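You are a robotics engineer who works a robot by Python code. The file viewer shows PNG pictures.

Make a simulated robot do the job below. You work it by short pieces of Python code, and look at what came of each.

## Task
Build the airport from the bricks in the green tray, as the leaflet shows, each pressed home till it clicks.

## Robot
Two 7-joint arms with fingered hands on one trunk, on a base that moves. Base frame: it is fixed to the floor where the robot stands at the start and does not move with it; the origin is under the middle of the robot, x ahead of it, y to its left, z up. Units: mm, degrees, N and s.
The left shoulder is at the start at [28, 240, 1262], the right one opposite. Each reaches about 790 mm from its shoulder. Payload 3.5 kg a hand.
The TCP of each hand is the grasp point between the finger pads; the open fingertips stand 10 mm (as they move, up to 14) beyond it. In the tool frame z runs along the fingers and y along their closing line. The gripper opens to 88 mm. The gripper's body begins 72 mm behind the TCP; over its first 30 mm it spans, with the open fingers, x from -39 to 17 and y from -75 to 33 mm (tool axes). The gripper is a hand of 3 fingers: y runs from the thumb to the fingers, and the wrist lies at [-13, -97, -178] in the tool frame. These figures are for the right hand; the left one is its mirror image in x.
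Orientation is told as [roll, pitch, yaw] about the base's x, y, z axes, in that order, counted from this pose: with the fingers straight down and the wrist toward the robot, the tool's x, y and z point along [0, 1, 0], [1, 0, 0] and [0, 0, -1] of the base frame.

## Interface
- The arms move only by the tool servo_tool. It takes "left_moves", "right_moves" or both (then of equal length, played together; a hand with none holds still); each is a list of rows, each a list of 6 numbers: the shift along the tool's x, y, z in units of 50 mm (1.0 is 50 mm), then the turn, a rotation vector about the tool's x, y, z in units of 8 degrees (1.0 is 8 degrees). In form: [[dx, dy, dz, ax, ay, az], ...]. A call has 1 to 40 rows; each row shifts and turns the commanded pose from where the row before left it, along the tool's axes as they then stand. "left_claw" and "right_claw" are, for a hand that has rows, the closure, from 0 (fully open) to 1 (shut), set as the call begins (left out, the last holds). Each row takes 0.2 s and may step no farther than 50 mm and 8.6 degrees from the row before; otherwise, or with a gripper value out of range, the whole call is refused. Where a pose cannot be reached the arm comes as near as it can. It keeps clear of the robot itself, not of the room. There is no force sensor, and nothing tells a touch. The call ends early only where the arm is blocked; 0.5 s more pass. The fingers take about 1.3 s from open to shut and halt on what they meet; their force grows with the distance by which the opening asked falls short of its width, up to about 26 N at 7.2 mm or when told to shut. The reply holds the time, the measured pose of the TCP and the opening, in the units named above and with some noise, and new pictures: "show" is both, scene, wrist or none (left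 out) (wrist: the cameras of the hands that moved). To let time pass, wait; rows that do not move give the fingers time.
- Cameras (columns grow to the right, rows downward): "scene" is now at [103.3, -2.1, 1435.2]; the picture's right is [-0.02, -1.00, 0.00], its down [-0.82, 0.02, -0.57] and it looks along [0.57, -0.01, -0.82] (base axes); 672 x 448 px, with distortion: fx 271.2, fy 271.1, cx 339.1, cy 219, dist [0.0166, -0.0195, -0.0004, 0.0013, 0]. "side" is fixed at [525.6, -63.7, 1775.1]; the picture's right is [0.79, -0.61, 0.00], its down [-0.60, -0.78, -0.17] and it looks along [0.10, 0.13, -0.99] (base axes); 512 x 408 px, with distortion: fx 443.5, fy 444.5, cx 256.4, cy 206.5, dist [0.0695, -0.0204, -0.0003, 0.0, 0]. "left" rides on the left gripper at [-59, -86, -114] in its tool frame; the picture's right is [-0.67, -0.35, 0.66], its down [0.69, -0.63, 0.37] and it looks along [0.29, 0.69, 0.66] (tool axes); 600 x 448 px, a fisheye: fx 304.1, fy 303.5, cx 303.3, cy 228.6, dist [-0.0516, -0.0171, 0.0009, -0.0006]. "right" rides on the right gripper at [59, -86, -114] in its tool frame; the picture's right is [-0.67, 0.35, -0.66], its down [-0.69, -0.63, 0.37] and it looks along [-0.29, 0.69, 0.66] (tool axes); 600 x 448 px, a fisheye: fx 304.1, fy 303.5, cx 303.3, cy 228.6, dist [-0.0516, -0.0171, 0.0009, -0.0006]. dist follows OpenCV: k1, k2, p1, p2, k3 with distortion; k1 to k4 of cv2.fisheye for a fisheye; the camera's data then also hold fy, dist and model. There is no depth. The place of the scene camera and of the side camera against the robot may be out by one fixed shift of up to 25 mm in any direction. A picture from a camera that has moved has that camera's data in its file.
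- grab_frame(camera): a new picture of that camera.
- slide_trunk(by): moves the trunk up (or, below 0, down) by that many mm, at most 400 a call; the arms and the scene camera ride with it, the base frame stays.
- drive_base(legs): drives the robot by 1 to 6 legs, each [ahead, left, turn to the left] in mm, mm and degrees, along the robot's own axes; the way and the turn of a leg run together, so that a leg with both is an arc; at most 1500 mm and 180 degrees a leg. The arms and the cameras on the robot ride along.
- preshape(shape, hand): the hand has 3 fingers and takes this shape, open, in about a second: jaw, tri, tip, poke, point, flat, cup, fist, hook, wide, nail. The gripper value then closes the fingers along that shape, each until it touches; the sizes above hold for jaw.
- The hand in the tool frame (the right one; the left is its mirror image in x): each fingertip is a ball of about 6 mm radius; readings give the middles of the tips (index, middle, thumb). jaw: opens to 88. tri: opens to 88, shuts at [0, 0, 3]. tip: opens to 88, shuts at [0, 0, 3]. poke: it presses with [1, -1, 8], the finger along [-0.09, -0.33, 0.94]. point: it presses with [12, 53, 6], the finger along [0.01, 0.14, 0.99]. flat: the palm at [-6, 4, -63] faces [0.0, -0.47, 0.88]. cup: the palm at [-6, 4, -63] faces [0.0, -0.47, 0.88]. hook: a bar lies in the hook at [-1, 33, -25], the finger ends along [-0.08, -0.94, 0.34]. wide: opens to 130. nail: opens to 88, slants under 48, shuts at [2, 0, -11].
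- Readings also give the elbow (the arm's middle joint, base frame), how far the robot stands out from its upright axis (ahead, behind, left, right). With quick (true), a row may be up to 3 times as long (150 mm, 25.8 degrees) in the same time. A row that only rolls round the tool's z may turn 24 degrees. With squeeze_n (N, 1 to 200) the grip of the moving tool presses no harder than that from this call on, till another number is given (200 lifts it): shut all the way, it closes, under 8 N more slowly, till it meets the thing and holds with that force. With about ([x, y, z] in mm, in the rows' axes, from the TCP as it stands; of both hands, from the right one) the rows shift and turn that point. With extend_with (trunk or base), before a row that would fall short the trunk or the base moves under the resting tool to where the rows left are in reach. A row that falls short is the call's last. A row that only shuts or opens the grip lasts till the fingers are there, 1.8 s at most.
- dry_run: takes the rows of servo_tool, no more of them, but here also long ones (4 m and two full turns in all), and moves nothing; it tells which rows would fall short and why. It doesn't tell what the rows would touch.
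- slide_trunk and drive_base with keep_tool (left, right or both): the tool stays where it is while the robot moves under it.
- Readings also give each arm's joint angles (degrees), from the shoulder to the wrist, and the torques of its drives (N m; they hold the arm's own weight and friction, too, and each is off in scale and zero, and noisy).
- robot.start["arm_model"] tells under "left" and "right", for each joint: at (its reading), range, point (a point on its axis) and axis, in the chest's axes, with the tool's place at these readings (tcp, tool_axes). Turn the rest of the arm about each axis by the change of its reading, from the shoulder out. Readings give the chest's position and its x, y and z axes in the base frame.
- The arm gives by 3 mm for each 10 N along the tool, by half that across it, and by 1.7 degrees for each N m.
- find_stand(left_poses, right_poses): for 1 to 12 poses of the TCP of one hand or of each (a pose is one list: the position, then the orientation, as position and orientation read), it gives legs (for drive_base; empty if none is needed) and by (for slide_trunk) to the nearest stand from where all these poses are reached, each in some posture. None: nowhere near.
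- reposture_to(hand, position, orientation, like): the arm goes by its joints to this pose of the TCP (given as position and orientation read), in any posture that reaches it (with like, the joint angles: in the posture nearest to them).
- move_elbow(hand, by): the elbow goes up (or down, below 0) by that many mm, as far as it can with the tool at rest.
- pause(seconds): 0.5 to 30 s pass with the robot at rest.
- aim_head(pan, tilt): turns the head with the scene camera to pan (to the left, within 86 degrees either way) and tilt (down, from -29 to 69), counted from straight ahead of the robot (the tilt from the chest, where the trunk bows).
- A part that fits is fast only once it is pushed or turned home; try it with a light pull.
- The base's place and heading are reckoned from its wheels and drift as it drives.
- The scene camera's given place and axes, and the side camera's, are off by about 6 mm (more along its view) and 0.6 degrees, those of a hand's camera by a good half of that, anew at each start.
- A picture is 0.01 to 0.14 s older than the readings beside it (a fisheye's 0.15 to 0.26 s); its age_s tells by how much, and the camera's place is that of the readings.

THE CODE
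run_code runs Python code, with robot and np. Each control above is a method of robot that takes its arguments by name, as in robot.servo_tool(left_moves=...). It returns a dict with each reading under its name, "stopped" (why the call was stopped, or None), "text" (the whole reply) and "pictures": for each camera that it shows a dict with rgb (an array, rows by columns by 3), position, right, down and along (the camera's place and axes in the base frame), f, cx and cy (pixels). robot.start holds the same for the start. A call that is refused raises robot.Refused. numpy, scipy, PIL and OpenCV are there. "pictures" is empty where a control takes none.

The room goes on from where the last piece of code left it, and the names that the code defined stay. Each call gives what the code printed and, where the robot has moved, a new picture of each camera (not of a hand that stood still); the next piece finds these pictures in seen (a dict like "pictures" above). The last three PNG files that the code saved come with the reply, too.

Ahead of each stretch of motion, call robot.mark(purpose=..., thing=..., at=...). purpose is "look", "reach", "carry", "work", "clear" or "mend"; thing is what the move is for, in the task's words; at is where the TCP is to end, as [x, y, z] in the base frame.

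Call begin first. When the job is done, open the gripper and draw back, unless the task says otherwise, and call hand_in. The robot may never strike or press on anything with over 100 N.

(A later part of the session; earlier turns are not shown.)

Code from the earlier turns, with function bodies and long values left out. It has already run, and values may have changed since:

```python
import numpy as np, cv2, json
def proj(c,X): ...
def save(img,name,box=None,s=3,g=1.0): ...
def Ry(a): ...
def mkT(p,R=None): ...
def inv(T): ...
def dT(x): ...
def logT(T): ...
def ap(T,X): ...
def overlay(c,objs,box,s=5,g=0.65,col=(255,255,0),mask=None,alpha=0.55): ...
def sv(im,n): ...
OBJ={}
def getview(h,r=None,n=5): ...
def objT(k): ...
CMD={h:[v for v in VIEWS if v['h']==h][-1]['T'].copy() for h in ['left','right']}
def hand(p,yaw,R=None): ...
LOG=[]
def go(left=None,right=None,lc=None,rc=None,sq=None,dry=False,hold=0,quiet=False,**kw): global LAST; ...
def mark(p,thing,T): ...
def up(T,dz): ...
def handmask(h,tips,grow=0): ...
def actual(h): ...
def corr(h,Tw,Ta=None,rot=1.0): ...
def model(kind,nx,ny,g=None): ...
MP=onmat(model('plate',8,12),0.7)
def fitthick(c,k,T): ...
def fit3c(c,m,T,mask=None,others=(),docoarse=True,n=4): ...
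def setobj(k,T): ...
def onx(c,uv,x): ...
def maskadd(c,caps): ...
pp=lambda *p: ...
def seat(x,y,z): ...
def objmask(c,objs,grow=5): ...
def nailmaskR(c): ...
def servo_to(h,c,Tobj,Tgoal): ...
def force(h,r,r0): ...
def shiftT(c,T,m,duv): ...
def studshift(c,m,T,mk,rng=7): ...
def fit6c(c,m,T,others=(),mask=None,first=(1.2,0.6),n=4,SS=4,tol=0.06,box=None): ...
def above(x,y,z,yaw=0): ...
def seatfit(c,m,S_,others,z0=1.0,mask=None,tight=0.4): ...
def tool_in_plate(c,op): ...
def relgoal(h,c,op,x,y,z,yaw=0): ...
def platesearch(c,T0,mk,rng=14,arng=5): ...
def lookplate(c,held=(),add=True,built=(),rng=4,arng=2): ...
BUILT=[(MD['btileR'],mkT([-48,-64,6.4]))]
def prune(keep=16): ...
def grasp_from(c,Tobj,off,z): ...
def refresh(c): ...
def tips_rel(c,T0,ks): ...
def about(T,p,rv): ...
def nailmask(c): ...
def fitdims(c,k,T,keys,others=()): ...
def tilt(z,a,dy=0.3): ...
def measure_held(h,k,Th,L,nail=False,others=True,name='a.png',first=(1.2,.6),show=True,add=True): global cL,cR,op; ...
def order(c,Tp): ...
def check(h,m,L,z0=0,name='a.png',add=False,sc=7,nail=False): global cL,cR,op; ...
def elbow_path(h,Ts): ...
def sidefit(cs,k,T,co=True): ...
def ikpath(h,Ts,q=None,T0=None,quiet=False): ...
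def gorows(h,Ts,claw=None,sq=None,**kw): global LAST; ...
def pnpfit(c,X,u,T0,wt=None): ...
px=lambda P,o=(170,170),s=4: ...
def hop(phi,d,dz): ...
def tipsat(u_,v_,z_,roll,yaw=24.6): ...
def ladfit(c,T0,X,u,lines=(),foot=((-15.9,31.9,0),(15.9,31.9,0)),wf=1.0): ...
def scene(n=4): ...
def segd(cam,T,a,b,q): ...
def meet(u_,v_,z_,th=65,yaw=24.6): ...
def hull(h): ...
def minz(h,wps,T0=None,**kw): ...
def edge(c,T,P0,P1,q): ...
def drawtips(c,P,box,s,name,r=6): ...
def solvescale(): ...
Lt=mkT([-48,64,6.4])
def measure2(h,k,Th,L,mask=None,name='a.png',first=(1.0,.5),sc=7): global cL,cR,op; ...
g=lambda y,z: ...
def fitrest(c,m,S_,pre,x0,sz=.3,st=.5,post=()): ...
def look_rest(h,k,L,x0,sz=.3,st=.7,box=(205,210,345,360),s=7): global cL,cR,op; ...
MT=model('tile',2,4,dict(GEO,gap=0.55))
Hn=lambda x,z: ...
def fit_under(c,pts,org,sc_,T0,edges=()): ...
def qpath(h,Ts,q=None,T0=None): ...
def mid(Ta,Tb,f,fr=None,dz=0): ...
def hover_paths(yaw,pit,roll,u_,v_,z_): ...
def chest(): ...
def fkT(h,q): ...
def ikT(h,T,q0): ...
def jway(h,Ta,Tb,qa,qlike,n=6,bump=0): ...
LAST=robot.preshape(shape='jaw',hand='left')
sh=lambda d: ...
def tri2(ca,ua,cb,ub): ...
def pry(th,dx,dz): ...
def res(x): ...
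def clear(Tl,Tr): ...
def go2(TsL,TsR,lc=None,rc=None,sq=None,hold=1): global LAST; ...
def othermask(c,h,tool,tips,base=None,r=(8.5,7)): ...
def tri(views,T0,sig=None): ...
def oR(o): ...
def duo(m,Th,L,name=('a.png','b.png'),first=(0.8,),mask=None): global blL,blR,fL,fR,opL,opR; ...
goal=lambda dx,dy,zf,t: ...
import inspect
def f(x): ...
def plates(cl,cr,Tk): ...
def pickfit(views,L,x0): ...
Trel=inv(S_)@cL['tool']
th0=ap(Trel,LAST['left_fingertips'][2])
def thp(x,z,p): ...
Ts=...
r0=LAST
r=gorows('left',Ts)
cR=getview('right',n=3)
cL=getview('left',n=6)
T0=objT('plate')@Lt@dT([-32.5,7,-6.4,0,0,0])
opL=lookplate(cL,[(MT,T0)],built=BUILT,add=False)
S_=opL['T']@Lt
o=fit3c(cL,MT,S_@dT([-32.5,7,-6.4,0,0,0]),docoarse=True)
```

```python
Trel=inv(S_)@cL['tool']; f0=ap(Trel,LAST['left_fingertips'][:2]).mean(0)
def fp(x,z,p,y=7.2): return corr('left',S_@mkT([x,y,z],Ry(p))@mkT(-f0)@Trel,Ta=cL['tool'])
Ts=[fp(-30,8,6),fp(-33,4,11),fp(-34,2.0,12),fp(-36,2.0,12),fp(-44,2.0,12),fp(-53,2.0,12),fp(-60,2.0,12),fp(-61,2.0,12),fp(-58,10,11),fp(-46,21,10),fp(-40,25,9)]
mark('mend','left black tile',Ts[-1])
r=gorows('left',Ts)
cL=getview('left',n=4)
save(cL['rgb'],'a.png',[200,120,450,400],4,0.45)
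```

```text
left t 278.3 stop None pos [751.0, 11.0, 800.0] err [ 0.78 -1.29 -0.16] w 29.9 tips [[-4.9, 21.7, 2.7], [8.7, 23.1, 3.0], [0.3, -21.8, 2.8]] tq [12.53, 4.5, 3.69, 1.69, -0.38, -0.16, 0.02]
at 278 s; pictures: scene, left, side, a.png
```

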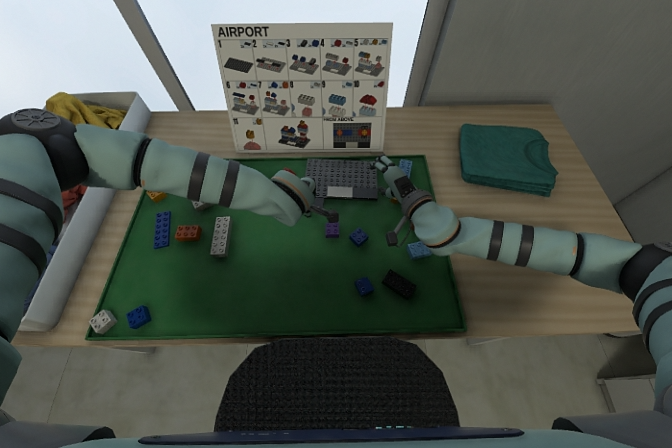

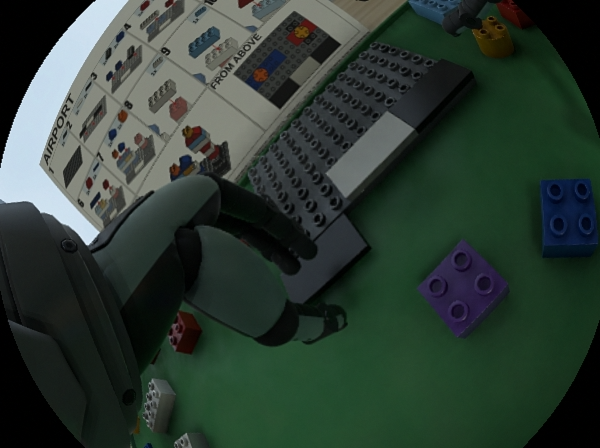

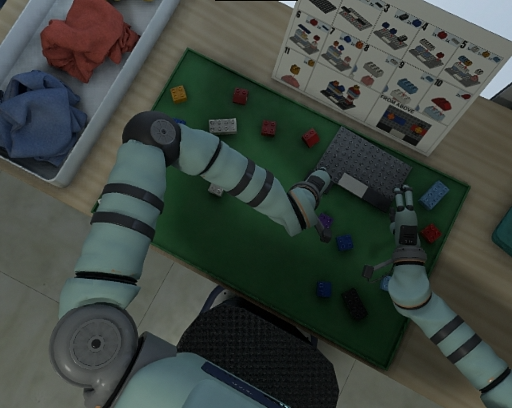

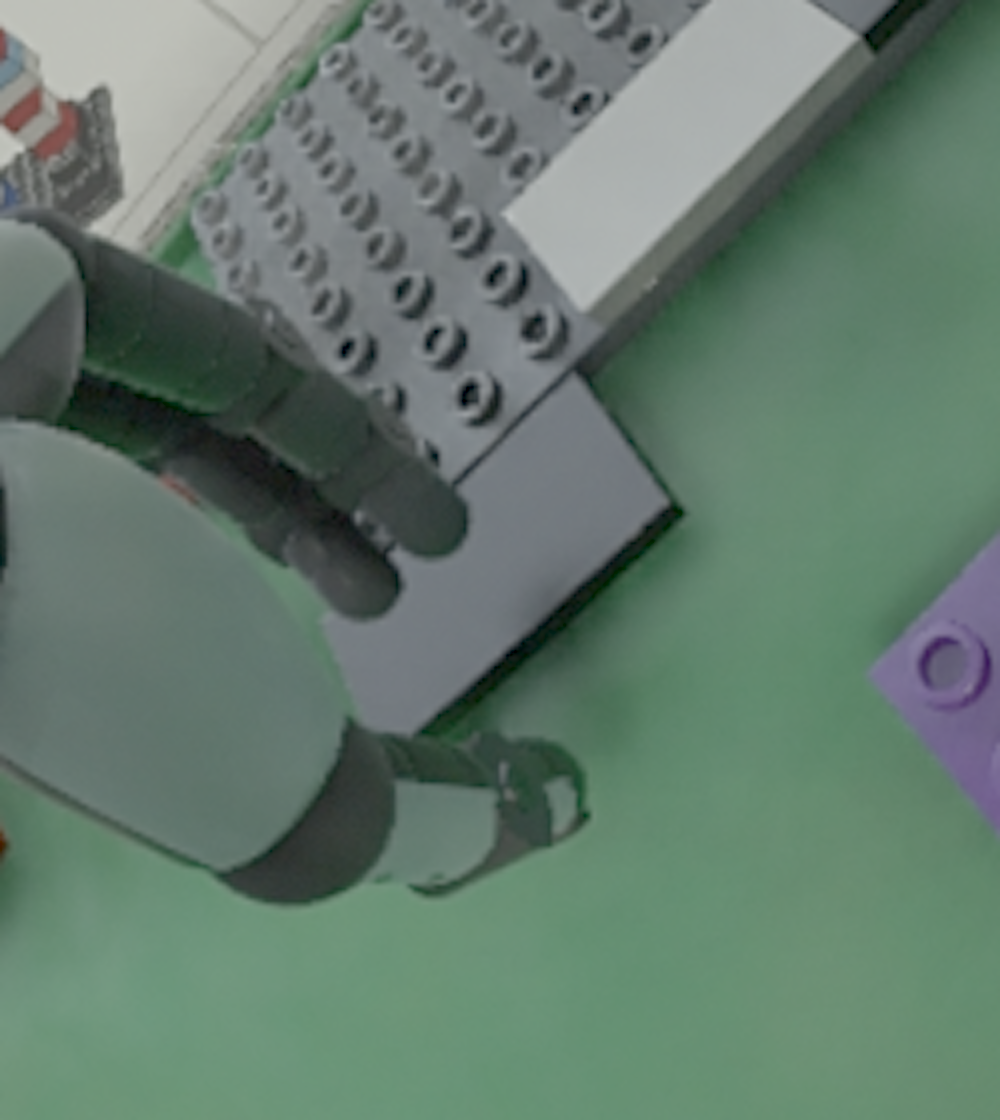

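```python
cL['mask']=handmask('left',LAST['left_fingertips'],2)
opL=lookplate(cL,[(MT,o['T'])],built=BUILT,add=False); S_=opL['T']@Lt
o=fit3c(cL,MT,S_@dT([-33.85,7.2,-6.4,0,0,0]),docoarse=False); print(logT(inv(S_)@o['T']),o['rms'])
def nz(x,y,z,yaw=0):
    T=S_@hand([x,y,0],0); T=hand(T[:3,3],logT(S_)[5]+yaw); T[2,3]=z; return T
Tp0=nz(-39,-34.5,761.5); Tp1=nz(-38,11.5,761.5); Thov=nz(-34,47.5,776)
print(logT(inv(S_)@CMD['left']@inv(hand([0,0,0],0))))
go(left=[up(Tp0,22),Tp0,Tp1,up(Tp1,14),Thov],dry=True)
mark('mend','left black tile',Tp1)
LAST=robot.preshape(shape='nail',hand='left')
r=go(left=[up(nz(-42,-30,761.5),24),up(Tp0,12),Tp0],lc=0.95,sq=12,v=18,amax=8,rad=8,hold=1)
cL=getview('left',n=3); cR=getview('right',n=3)
save(cL['rgb'],'a.png',[200,120,450,400],4,0.45); save(cR['rgb'],'b.png',[0,60,200,260],5,0.5)
```

```text
plate search [ 0.5 -0.5  0. ] [877.01 -13.35 766.23  -0.02  -0.02  20.43] rms 5.81
[-33.91   7.17  -6.4   -0.     0.     0.45] 3.483548977139387
[-61.86   4.26  27.59  -0.    -0.14   0.21]
every row is in reach
left fingertips at the last pose, as now bent (base frame): [[782.0, 64.0, 773.0], [777.0, 77.0, 773.0], [739.0, 54.0, 773.0]]
left n 7 t 281.1 stop None pos [786.8, -15.6, 770.6] err [1.62 0.46 9.1 ] [ 0.12 -1.45  0.17] w 14.7 tips [[-2.6, 9.4, -11.9], [7.1, -3.2, -40.7], [-1.8, -14.3, -12.4]] elb [542.5, 160.7, 1096.2] q [80.5, 28.1, -100.7, 91.4, 50.7, -72.4, 124.0] tq [3.44, -0.25, -1.01, 3.46, 2.01, 2.18, -0.22] chest z 1165.6
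at 282 s; pictures: scene, left, side, a.png, b.png
```

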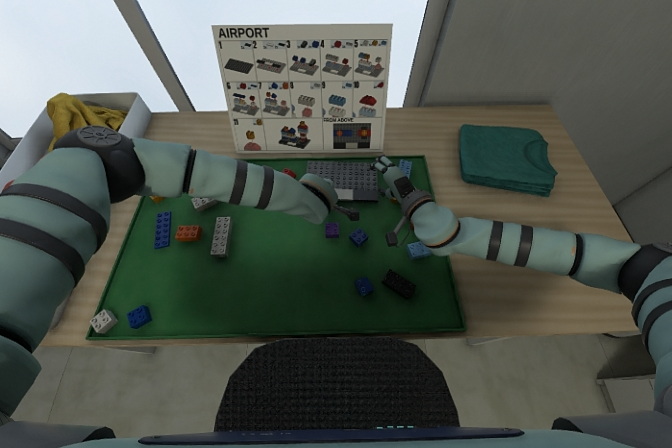

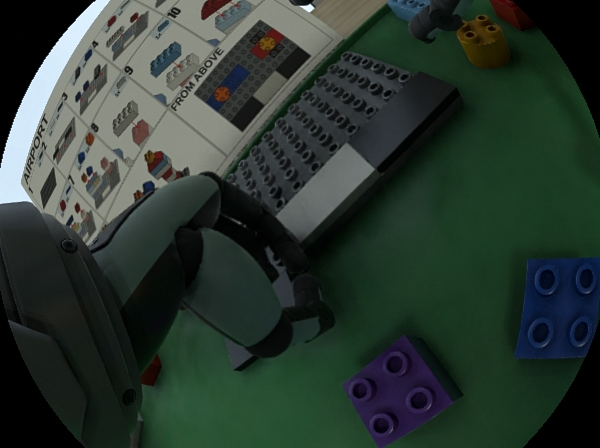

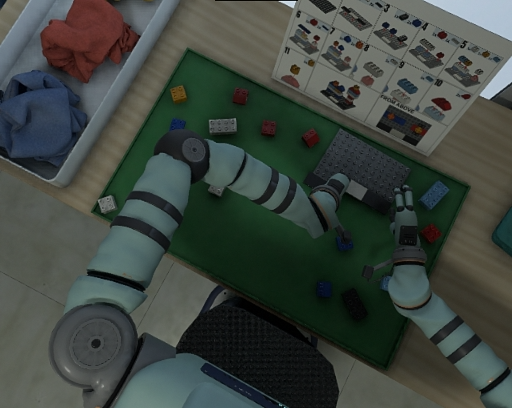

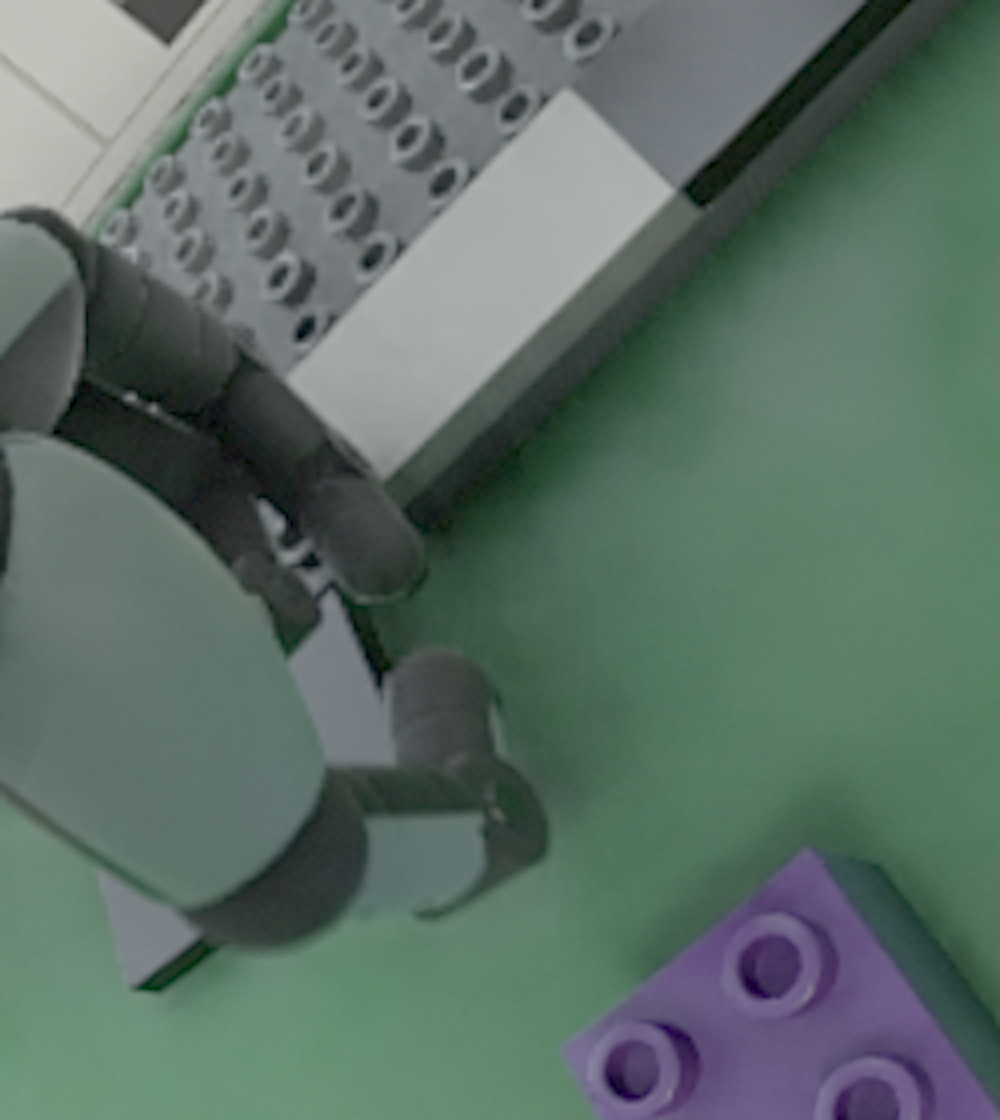

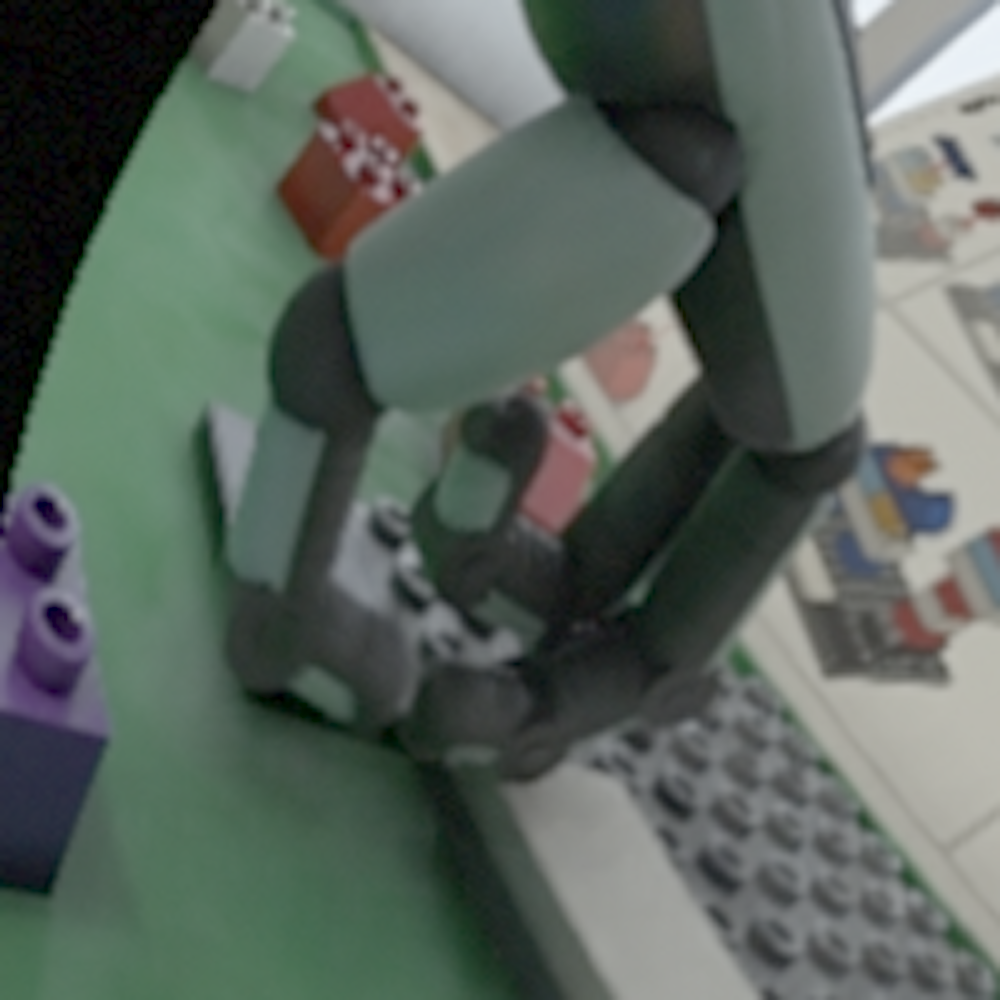

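```python
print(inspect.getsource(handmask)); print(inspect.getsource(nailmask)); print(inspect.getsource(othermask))
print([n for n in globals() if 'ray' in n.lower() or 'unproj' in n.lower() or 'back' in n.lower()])
cL['mask']=handmask('left',LAST['left_fingertips'],3); nailmask(cL)
opL=lookplate(cL,[(MT,o['T'])],built=BUILT,add=False); S_=opL['T']@Lt
print('tips',ap(inv(S_)@cL['tool'],LAST['left_fingertips']))
cR['mask']=othermask(cR,'left',cL['tool'],LAST['left_fingertips'],handmask('right',LAST['right_fingertips'],1))
opR=fit6c(cR,MP,opL['T'],mask=cR['mask']&objmask(cR,[(mm,opL['T']@l) for mm,l in BUILT],3),first=(1.2,.6)); print('R',logT(inv(opL['T'])@opR['T']),opR['rms'])
def gridimg(c,Tf,x0,box,s,yr=range(-60,61,10),zr=range(-70,11,10)):
    im=cv2.resize(np.array(c['rgb'][box[1]:box[3],box[0]:box[2]],np.float32),None,fx=s,fy=s,interpolation=cv2.INTER_CUBIC); im=(255*(np.clip(im,0,255)/255)**.45).astype(np.uint8).copy()
    for y in yr:
        for z in zr:
            q=((proj(c,ap(Tf,np.array([[x0,y,z]],float)))[0]-box[:2]+.5)*s).astype(int); cv2.circle(im,tuple(int(t) for t in q),2,(255,255,0),-1)
            if y%20==0 and z%20==0: cv2.putText(im,'%d,%d'%(y,z),(int(q[0])+3,int(q[1])),0,.4,(255,255,0))
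    return im
def sideview(c,Tf,x0,s=8):
    Y,Z=np.meshgrid(np.arange(-60,60,1/s),np.arange(-75,15,1/s)); P=np.stack([np.full(Y.size,x0),Y.ravel(),Z.ravel()],1)
    u=proj(c,ap(Tf,P)).astype(np.float32).reshape(*Y.shape,2); im=cv2.remap(np.array(c['rgb'],np.float32),u[...,0],u[...,1],cv2.INTER_CUBIC)
    im=(255*(np.clip(im,0,255)/255)**.45).astype(np.uint8).copy()
    for y in range(-60,60,10):
        for z in range(-70,15,10):
            q=(int((y+60)*s),int((z+75)*s)); cv2.circle(im,q,2,(255,255,0),-1)
            if y%20==0 and z%20==0: cv2.putText(im,'%d,%d'%(y,z),(q[0]+3,q[1]),0,.4,(255,255,0))
    return im
sv(sideview(cR,opR['T']@inv(opL['T'])@cL['tool'],-2),'a.png')
```

```text
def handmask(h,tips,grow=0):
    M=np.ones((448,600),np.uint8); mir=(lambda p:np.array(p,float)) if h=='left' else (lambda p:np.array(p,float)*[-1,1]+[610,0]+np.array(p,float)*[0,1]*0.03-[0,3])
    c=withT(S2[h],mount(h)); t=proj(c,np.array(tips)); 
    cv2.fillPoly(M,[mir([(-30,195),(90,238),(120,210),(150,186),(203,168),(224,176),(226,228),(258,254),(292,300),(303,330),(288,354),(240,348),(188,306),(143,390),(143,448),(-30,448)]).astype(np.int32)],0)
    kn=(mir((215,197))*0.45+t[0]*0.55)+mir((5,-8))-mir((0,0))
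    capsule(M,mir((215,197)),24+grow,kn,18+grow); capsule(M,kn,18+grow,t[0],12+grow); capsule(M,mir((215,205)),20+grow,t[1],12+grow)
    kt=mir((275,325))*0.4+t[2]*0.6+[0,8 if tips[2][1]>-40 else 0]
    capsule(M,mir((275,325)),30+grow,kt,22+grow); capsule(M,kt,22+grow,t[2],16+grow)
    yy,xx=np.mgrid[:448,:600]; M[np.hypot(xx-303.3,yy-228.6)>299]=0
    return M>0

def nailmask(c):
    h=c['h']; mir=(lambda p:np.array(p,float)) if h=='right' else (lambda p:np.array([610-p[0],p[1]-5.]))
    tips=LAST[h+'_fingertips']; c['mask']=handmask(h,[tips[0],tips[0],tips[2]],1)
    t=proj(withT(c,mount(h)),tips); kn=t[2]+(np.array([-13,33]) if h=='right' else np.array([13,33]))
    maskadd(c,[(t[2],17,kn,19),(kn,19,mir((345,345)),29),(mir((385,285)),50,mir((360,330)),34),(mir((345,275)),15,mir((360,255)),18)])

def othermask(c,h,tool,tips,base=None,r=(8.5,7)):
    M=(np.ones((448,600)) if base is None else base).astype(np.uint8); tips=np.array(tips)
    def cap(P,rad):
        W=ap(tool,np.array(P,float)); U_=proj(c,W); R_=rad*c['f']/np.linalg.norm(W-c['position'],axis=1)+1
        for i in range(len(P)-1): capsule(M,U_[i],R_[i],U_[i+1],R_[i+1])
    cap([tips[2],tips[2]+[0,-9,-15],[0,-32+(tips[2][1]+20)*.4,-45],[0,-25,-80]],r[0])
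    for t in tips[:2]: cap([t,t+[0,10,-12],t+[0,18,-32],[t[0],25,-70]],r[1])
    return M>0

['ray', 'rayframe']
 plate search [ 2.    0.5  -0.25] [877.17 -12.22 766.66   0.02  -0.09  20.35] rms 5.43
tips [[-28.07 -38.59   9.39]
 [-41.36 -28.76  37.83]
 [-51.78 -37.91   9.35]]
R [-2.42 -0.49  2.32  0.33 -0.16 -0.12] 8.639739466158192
at 282 s; pictures: a.png
```

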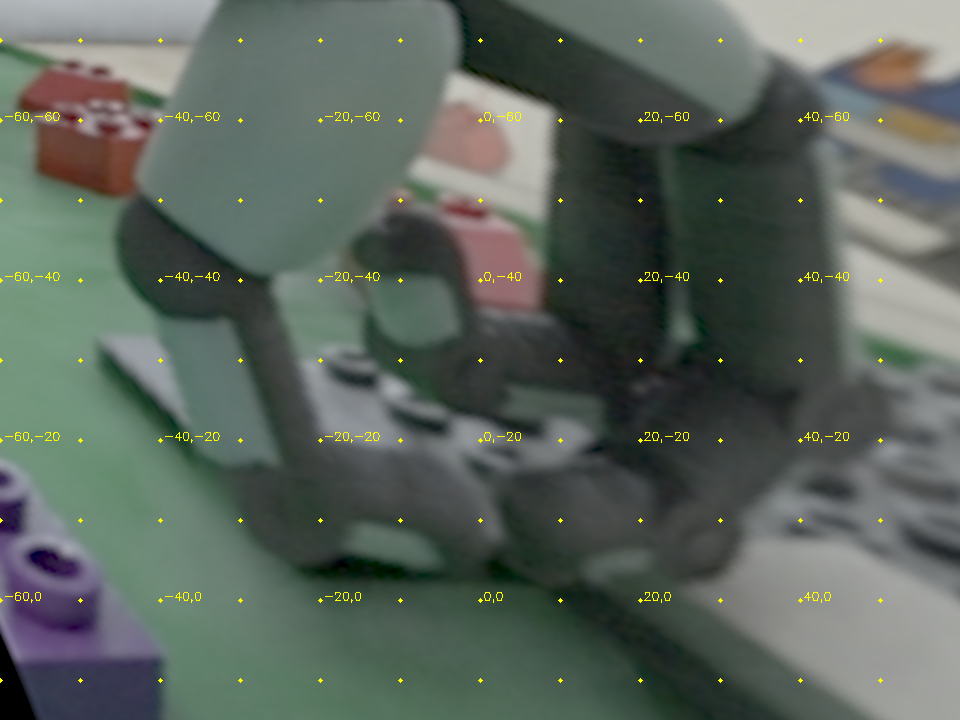

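```python
mark('mend','left black tile',nz(-39,-31.5,775.3))
r=go(left=[up(CMD['left'],18),nz(-34,-28,803)],v=20,amax=12,rad=8)
LAST=robot.preshape(shape='tip',hand='left')
r=go(left=[nz(-39,-30.5,790)],lc=0.95,sq=12,v=4,amax=4,hold=2)
cL=getview('left',n=4); cR=getview('right',n=3); cL['mask']=handmask('left',LAST['left_fingertips'],3)
opL=lookplate(cL,[(MT,o['T'])],built=BUILT,add=False); S_=opL['T']@Lt
o=fit3c(cL,MT,S_@dT([-33.85,7.2,-6.4,0,0,0]),docoarse=False); print(logT(inv(S_)@o['T']),o['rms'])
print('tips',ap(inv(S_)@cL['tool'],LAST['left_fingertips']))
sv(overlay(cL,[(MP,opL['T']),(MT,o['T'])],[200,150,420,400],4,alpha=.3,g=0.5),'b.png')
sv(sideview(cR,cL['tool'],-2),'a.png')
```

```text
left n 4 t 282.8 stop None pos [786.2, -8.3, 803.5] err [-1.56 -1.31  0.5 ] [-0.3  -0.33  0.35] w 5.5 tips [[-2.8, 8.7, -10.1], [7.1, -3.2, -40.7], [-1.4, -9.1, -9.4]] elb [540.2, 170.9, 1121.8] q [84.8, 32.0, -99.9, 96.3, 56.3, -73.5, 122.5] tq [13.34, 4.25, 3.88, 0.72, -0.26, -0.22, -0.01] chest z 1164.1
left n 7 t 285.7 stop None pos [783.3, -11.9, 790.1] err [-0.64 -0.83  0.1 ] [-0.3  -0.33  0.35] w 5.4 tips [[-0.9, 5.5, 3.0], [7.1, -3.2, -40.7], [-0.7, -10.2, 2.1]] elb [541.6, 169.6, 1116.5] q [83.2, 30.8, -100.2, 95.5, 54.6, -73.8, 123.5] tq [13.32, 4.8, 3.76, 0.99, -0.33, -0.09, 0.0] chest z 1164.1
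 plate search [ 2.   -2.5   1.25] [884.06 -11.73 762.48   0.27  -1.79  20.91] rms 11.06
[-41.76  11.95  -6.4    0.     0.     0.2 ] 3.6785774561234095
tips [[-40.08 -29.69  21.38]
 [-47.5  -21.42  65.27]
 [-55.75 -29.42  22.73]]
at 286 s; pictures: scene, left, side, b.png, a.png
```

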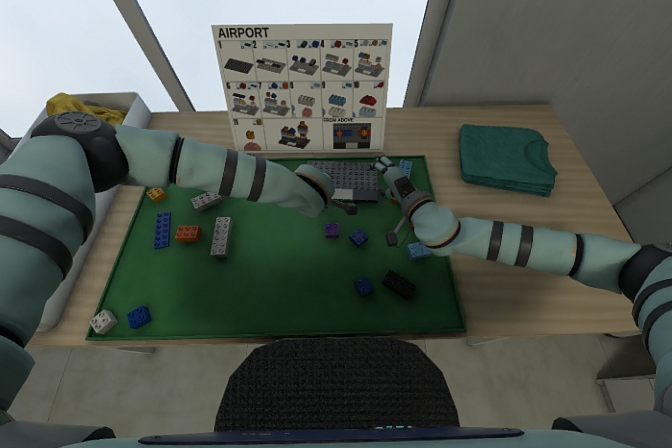

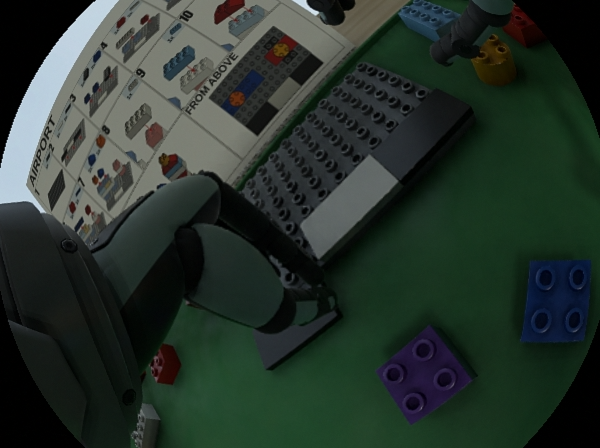

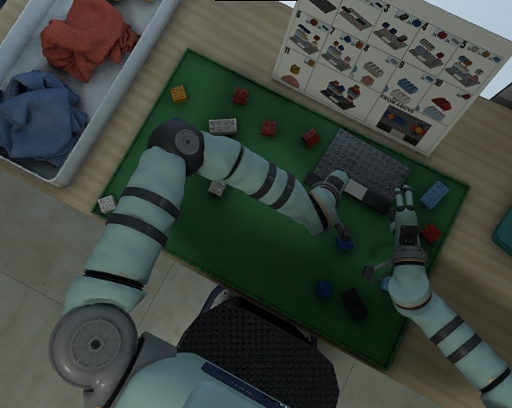

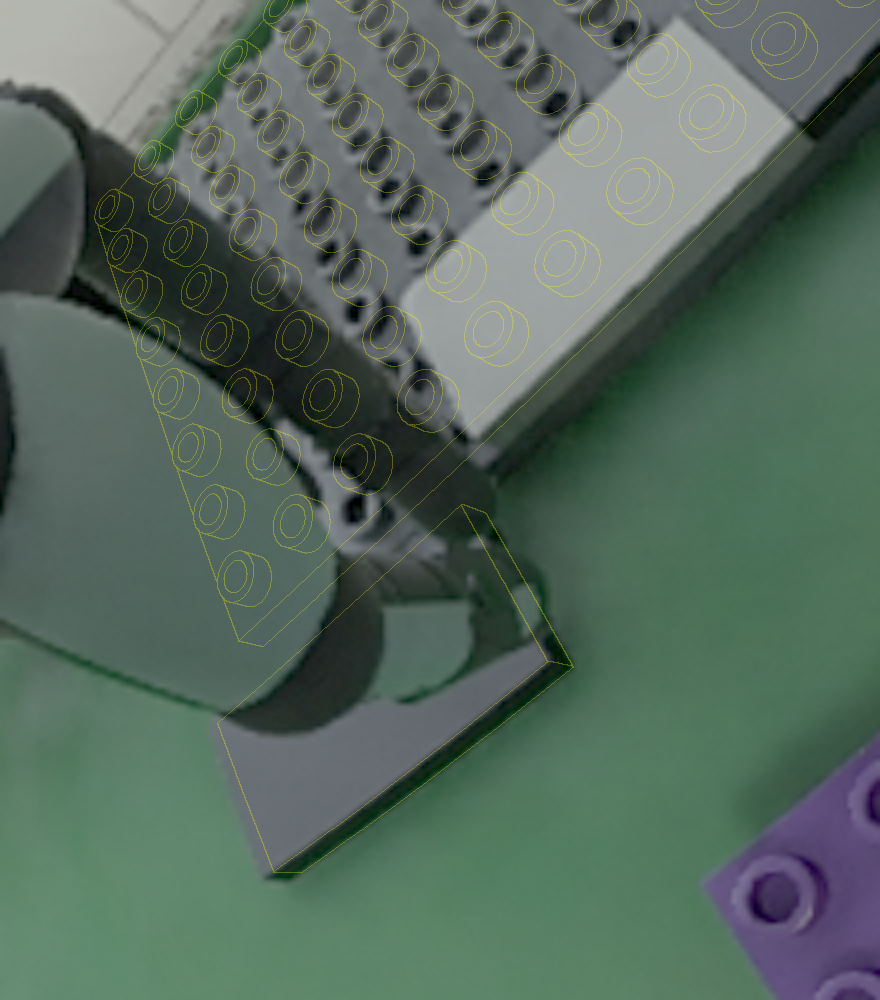

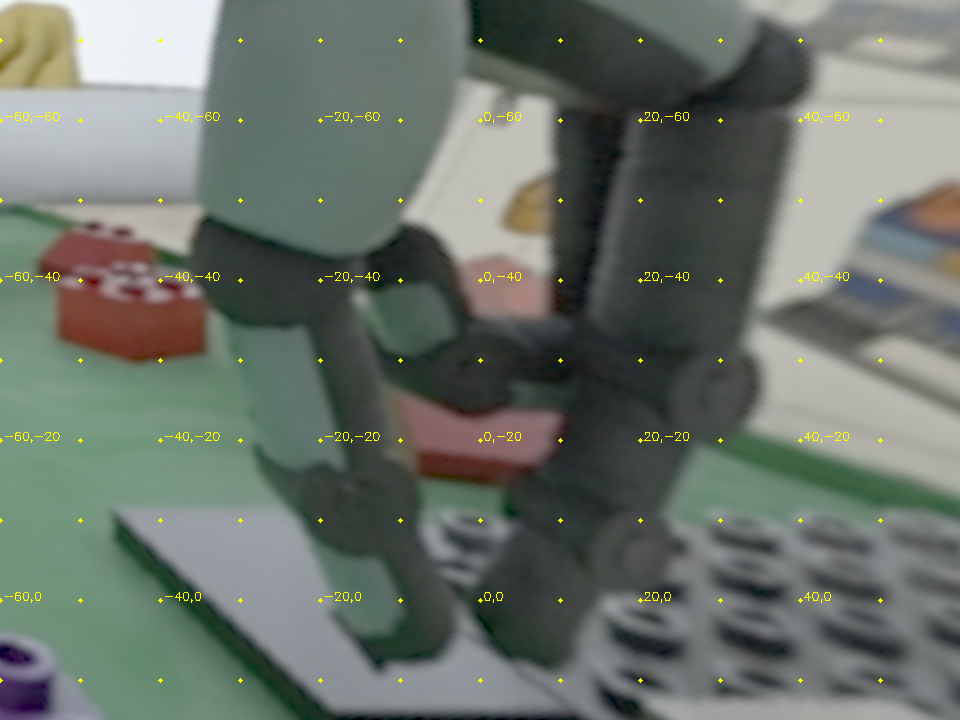

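```python
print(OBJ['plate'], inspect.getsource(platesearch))
mk=cL['mask']&objmask(cL,[(MT,o['T'])]+[(m,objT('plate')@L) for m,L in BUILT],6)
best=None
for d in [(0,0,0),(-2,2,0),(0,3,0),(-2,3,-1),(2,2,1)]:
    oo=fit6c(cL,MP,objT('plate')@dT([d[0],d[1],0,0,0,d[2]]),mask=mk,first=(1.5,0.7),SS=3,tol=0.04); print(d,logT(oo['T']),oo['rms'])
    if best is None or oo['rms']<best['rms']: best=oo
opL=best; S_=opL['T']@Lt
o=fit3c(cL,MT,S_@dT([-33.85,9,-6.4,0,0,0]),docoarse=False); print(logT(inv(S_)@o['T']),o['rms'])
print('tips',ap(inv(S_)@cL['tool'],LAST['left_fingertips']))
sv(overlay(cL,[(MP,opL['T']),(MT,o['T'])],[200,50,490,400],3.0 and 3,alpha=.3,g=0.5),'b.png')
```

```text
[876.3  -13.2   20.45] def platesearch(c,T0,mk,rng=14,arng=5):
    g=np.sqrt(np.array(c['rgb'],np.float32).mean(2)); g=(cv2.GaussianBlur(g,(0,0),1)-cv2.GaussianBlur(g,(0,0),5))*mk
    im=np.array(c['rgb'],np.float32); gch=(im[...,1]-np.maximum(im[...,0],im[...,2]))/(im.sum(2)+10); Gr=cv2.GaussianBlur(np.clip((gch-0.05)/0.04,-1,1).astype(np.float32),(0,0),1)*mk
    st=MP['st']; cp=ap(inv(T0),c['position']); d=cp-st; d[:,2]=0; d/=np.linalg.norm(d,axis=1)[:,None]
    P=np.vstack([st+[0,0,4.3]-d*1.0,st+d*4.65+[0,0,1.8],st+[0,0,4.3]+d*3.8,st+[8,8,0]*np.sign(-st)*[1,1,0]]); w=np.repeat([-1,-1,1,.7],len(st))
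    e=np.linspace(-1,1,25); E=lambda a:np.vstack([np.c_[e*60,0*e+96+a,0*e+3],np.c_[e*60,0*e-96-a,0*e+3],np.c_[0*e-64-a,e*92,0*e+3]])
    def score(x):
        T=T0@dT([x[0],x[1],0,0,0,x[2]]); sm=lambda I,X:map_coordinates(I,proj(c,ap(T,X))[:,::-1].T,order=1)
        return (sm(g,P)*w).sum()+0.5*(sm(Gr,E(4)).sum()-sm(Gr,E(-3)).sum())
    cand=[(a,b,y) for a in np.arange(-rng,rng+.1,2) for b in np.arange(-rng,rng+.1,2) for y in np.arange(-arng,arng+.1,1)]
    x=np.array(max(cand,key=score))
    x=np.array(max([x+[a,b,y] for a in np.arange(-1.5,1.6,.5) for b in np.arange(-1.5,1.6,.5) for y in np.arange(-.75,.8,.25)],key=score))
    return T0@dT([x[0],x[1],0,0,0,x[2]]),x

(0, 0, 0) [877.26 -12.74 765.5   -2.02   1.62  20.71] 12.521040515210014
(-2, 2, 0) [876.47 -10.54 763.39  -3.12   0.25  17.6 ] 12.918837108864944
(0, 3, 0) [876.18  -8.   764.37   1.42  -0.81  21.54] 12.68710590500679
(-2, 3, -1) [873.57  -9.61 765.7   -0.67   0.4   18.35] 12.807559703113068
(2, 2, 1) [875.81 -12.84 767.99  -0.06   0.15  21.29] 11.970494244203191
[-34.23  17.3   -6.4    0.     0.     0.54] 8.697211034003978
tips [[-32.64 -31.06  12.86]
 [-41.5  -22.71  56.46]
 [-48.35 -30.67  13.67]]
at 286 s; pictures: b.png
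```

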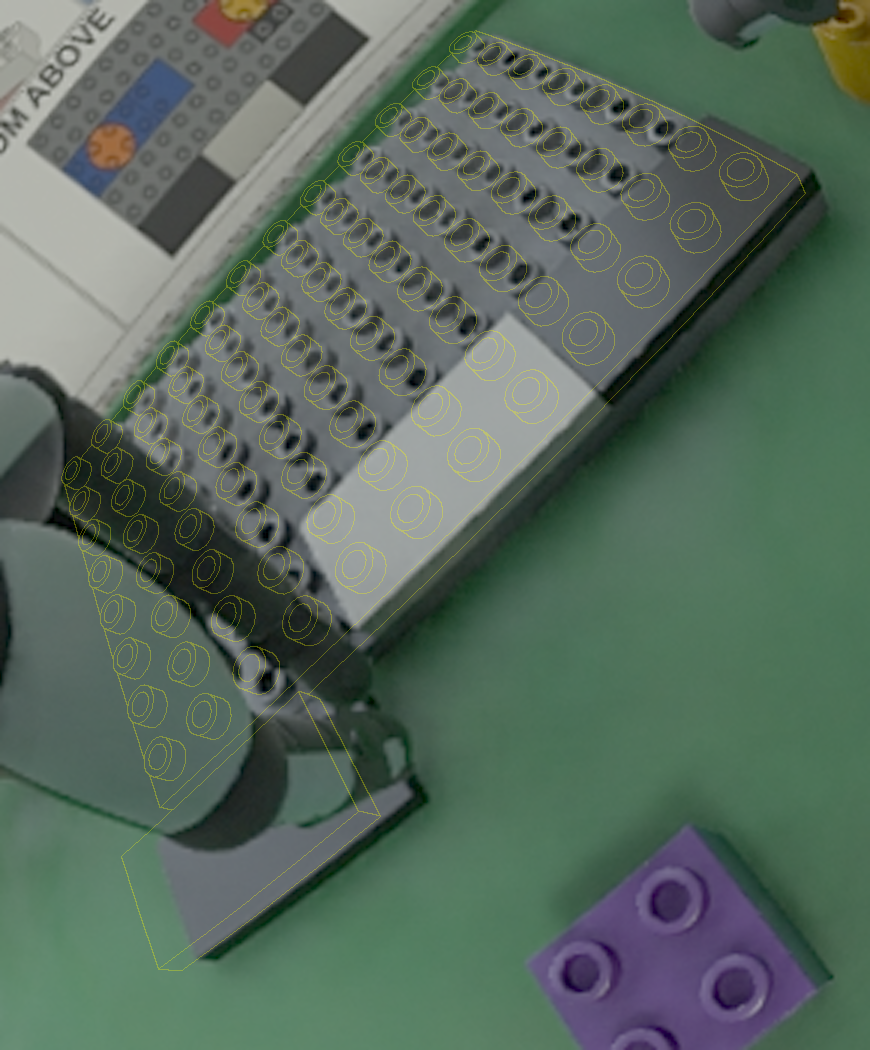

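```python
opL=lookplate(cL,[(MT,objT('plate')@Lt@dT([-40,10,-6.4,0,0,0]))],built=BUILT,add=False,rng=10,arng=4); S_=opL['T']@Lt
o=fit3c(cL,MT,S_@dT([-33.85,8,-6.4,0,0,0]),docoarse=True); print(logT(inv(S_)@o['T']),o['rms'])
print('tips',ap(inv(S_)@cL['tool'],LAST['left_fingertips']))
sv(overlay(cL,[(MP,opL['T']),(MT,o['T'])],[200,50,490,400],3,alpha=.3,g=0.5),'b.png')
```

```text
PLATE MOVED [-4.83 -1.18 -0.15  0.03 -0.08  0.39]
 plate search [-5.5 -1.   0.5] [872.18 -15.99 765.91   0.04  -0.08  20.84] rms 5.88
[-24.39  19.18  -6.43   0.     0.    15.98] 12.557479033280089
tips [[-28.3  -30.01  15.23]
 [-37.03 -21.68  58.87]
 [-44.   -29.74  16.11]]
at 286 s; pictures: b.png
```

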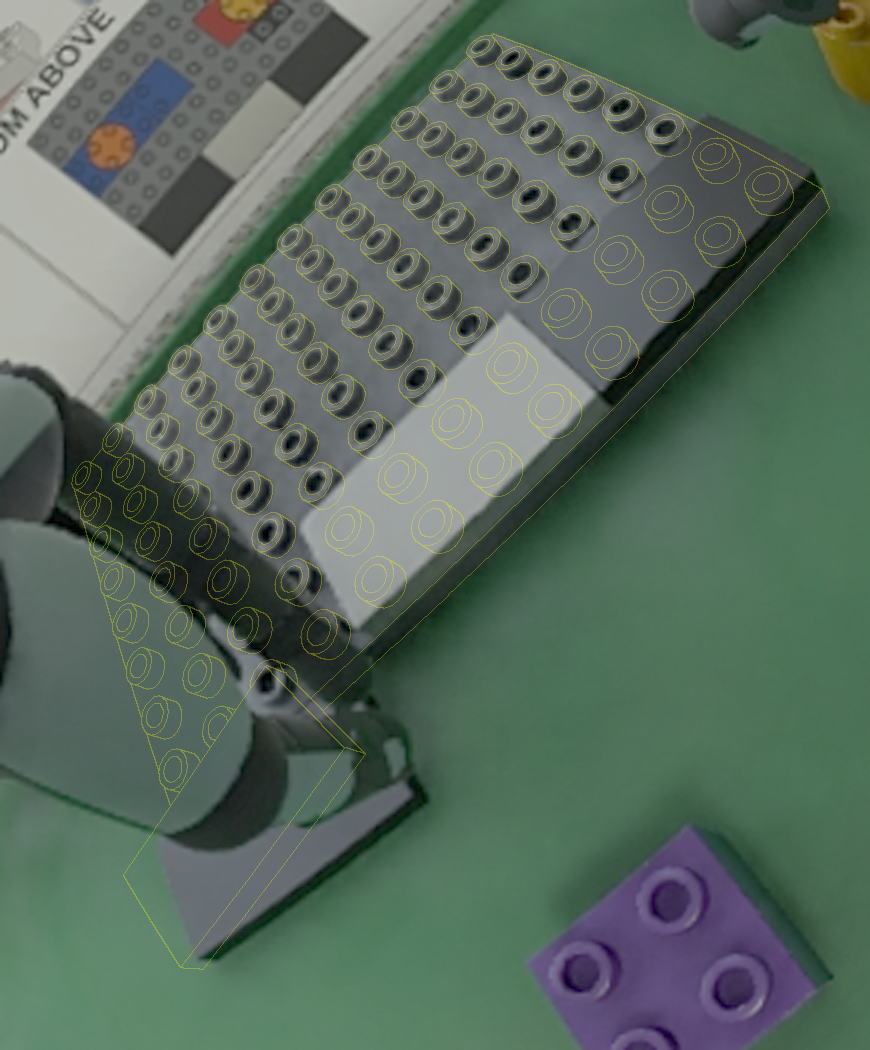

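```python
mk=cL['mask']&objmask(cL,[(MP,opL['T'])],2)
o=fit3c(cL,MT,S_@dT([-32.5,8,-6.4,0,0,0]),docoarse=False,mask=mk); xt=logT(inv(S_)@o['T']); print(xt,o['rms'])
sv(overlay(cL,[(MP,opL['T']),(MT,o['T'])],[200,150,420,400],4,alpha=.3,g=0.5),'b.png')
assert abs(xt[0]+32.7)<2 and abs(xt[1]-8)<3 and abs(xt[5])<3
Trel=inv(S_)@cL['tool']; i0=ap(Trel,LAST['left_fingertips'][0])
def ip(x,y,z): return corr('left',S_@mkT(np.array([x,y,z])-i0)@Trel,Ta=cL['tool'])
ye=xt[1]-31.8
Ts=[ip(-30,ye-7.5,9),ip(-31.5,ye-7.5,2.5),ip(-31.5,ye-7.5,-0.6),ip(-31.5,ye-6,-0.6),ip(-30.5,ye-1,-0.6),ip(-28.5,ye+7,-0.6),ip(-28,ye+16,-0.6),ip(-28,ye+25,-0.6),ip(-28,ye+32,-0.6),ip(-28,ye+35,-0.6),ip(-28,ye+34,8),ip(-27,ye+45,21),ip(-26.5,ye+62,27),ip(-26,ye+71,28)]
print([round(T[2,3],1) for T in Ts])
mark('mend','left black tile',Ts[-1])
r=gorows('left',Ts)
LAST=robot.preshape(shape='nail',hand='left')
cL=getview('left',n=4)
save(cL['rgb'],'a.png',[200,120,450,400],4,0.45)
```

```text
[-32.76   8.45  -6.4    0.     0.     0.35] 2.6921317925641084
[np.float64(783.8), np.float64(777.3), np.float64(774.2), np.float64(774.2), np.float64(774.2), np.float64(774.2), np.float64(774.2), np.float64(774.2), np.float64(774.2), np.float64(774.2), np.float64(782.8), np.float64(795.8), np.float64(801.8), np.float64(802.8)]
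left t 288.9 stop None pos [756.1, 59.4, 802.7] err [-2.34 -2.9  -0.1 ] w 3.9 tips [[-1.8, 8.0, 4.1], [7.0, -3.4, -40.1], [0.1, -8.9, 2.2]] tq [13.14, 5.08, 3.79, 0.65, -0.24, -0.19, -0.04]
at 290 s; pictures: scene, left, side, b.png, a.png
```

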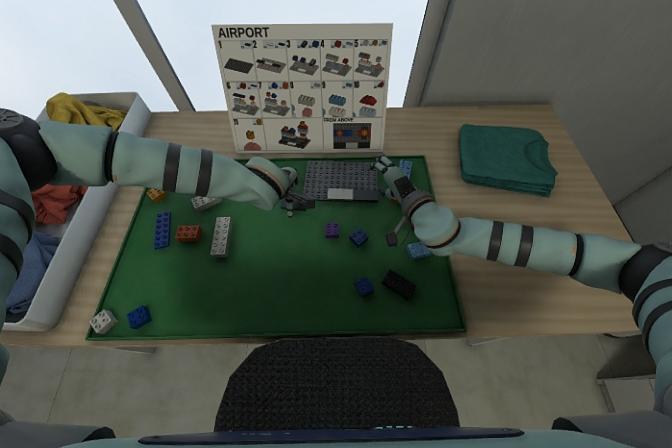

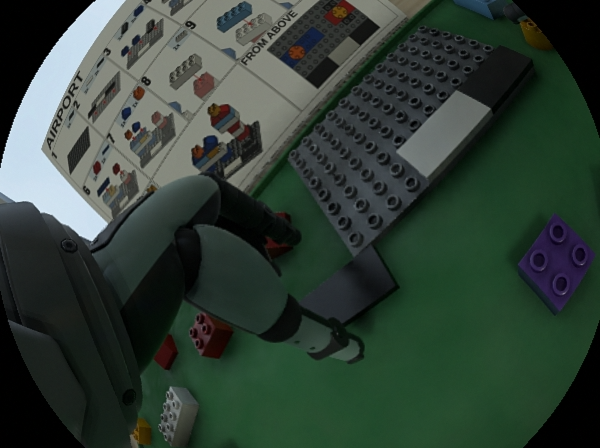

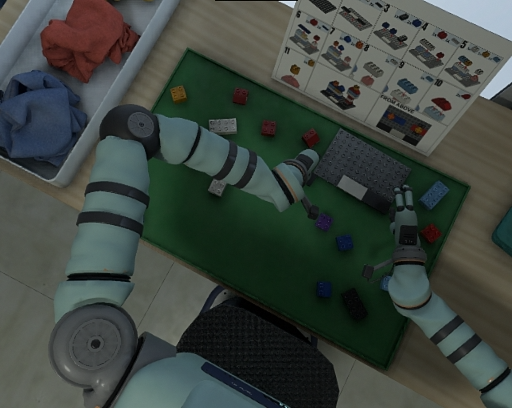

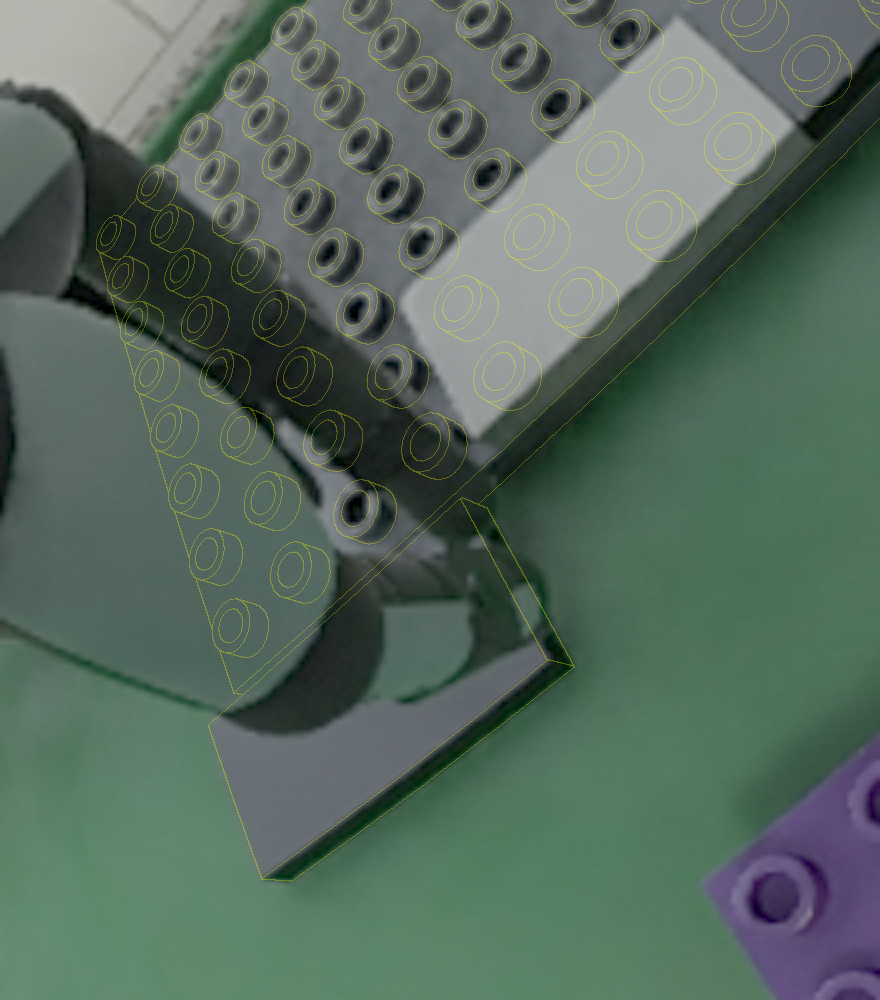

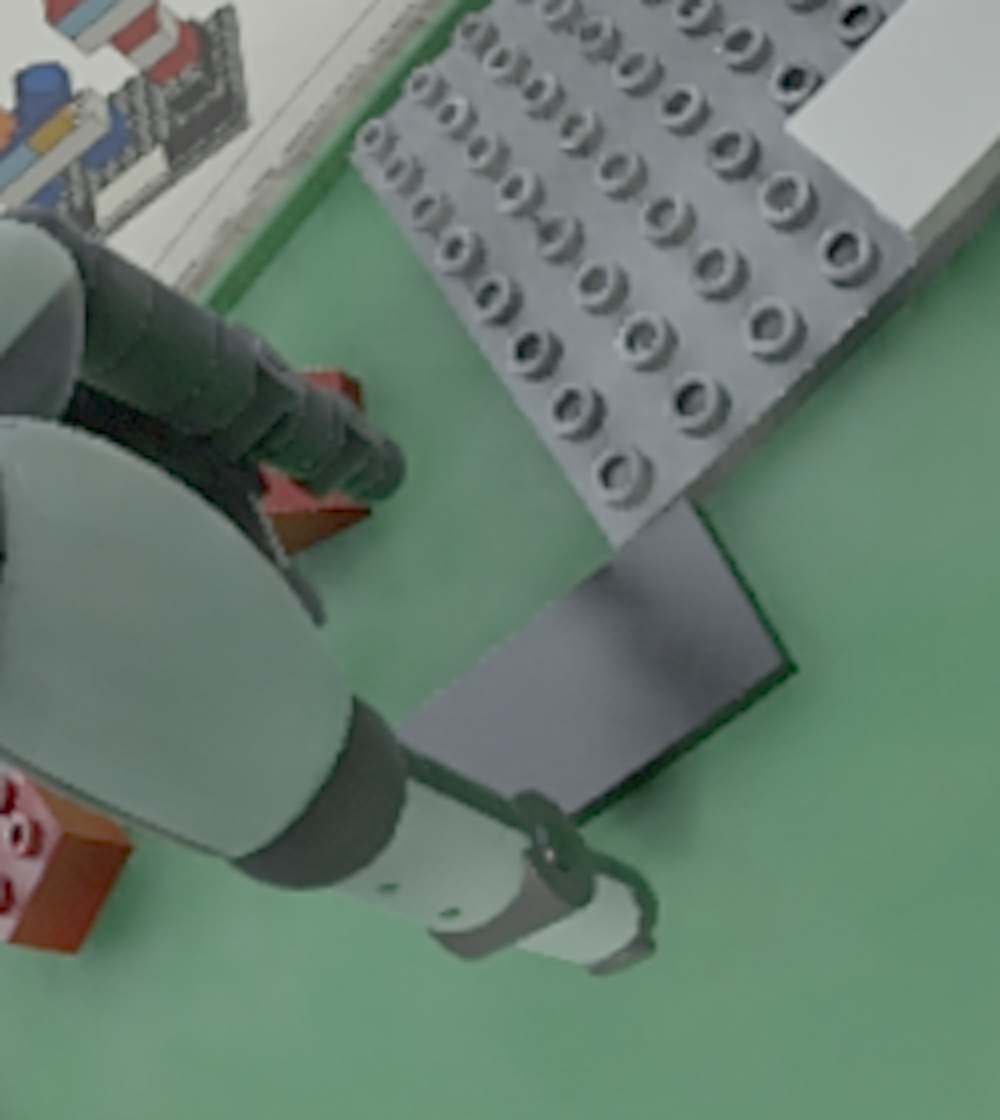

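```python
cL['mask']=handmask('left',[LAST['left_fingertips'][i] for i in (0,0,2)],3)
opL=lookplate(cL,[(MT,objT('plate')@Lt@dT([-33,49,-6.4,0,0,0]))],built=BUILT,add=False); S_=opL['T']@Lt
mk=cL['mask']&objmask(cL,[(MP,opL['T'])],2)
o=fit3c(cL,MT,S_@dT([-33,49.5,-6.4,0,0,0]),docoarse=False,mask=mk); xt=logT(inv(S_)@o['T']); print(xt,o['rms'])
sv(overlay(cL,[(MP,opL['T']),(MT,o['T'])],[230,190,420,380],5,alpha=.3,g=0.5),'b.png')
assert abs(xt[0]+33)<3 and abs(xt[1]-50)<5 and abs(xt[5])<5
Tt=o['T']; Tg=corr('left',Tt@hand([0.3,0.8,0],0),Ta=cL['tool'],rot=0); Tg=hand(Tg[:3,3],logT(Tt)[5]); Tg[2,3]=759.5
print(logT(inv(CMD['left'])@Tg))
mark('reach','left black tile',Tg)
r=go(left=[up(Tg,22),up(Tg,4)],lc=0.555,sq=5,v=9,amax=6,rad=8,hold=1)
cL=getview('left',n=4); nailmask(cL)
opL=lookplate(cL,[(MT,Tt)],built=BUILT,add=False); S_=opL['T']@Lt
o=fit3c(cL,MT,S_@dT(xt),docoarse=False,mask=objmask(cL,[(MP,opL['T'])],2)); print(logT(inv(S_)@o['T']),o['rms'])
print('tips rel tile',ap(inv(o['T'])@cL['tool'],LAST['left_fingertips']))
sv(overlay(cL,[(MP,opL['T']),(MT,o['T'])],[230,190,420,380],5,alpha=.3,g=0.5),'a.png')
```

```text
plate search [-0.5   0.    0.25] [871.96 -16.51 765.95   0.02  -0.09  20.97] rms 5.33
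[-30.7   50.98  -6.4   -0.     0.    -4.26] 2.830731063410685
[ 3.72  0.78 43.3   0.   -0.    3.65]
left n 7 t 291.7 stop None pos [755.9, 63.9, 763.4] err [-1.98 -2.16 -0.1 ] [-0.44  0.08  0.29] w 39.7 tips [[-1.3, 25.2, -9.9], [8.0, -3.4, -38.9], [-0.8, -27.1, -11.2]] elb [495.1, 216.4, 1112.4] q [78.9, 42.3, -103.2, 98.0, 43.9, -60.6, 115.3] tq [13.1, 5.75, 3.55, 1.43, -0.32, -0.13, 0.0] chest z 1163.7
 plate search [-0.5 -0.5  0. ] [872.23 -16.57 766.02  -0.08   0.01  20.82] rms 5.46
[-30.4  50.9  -6.4  -0.   -0.   -4.4] 3.7620705990584447
tips rel tile [[ 23.56   0.49   7.09]
 [ -5.04   9.66  36.13]
 [-28.74   0.48   8.55]]
at 292 s; pictures: scene, left, side, b.png, a.png
```

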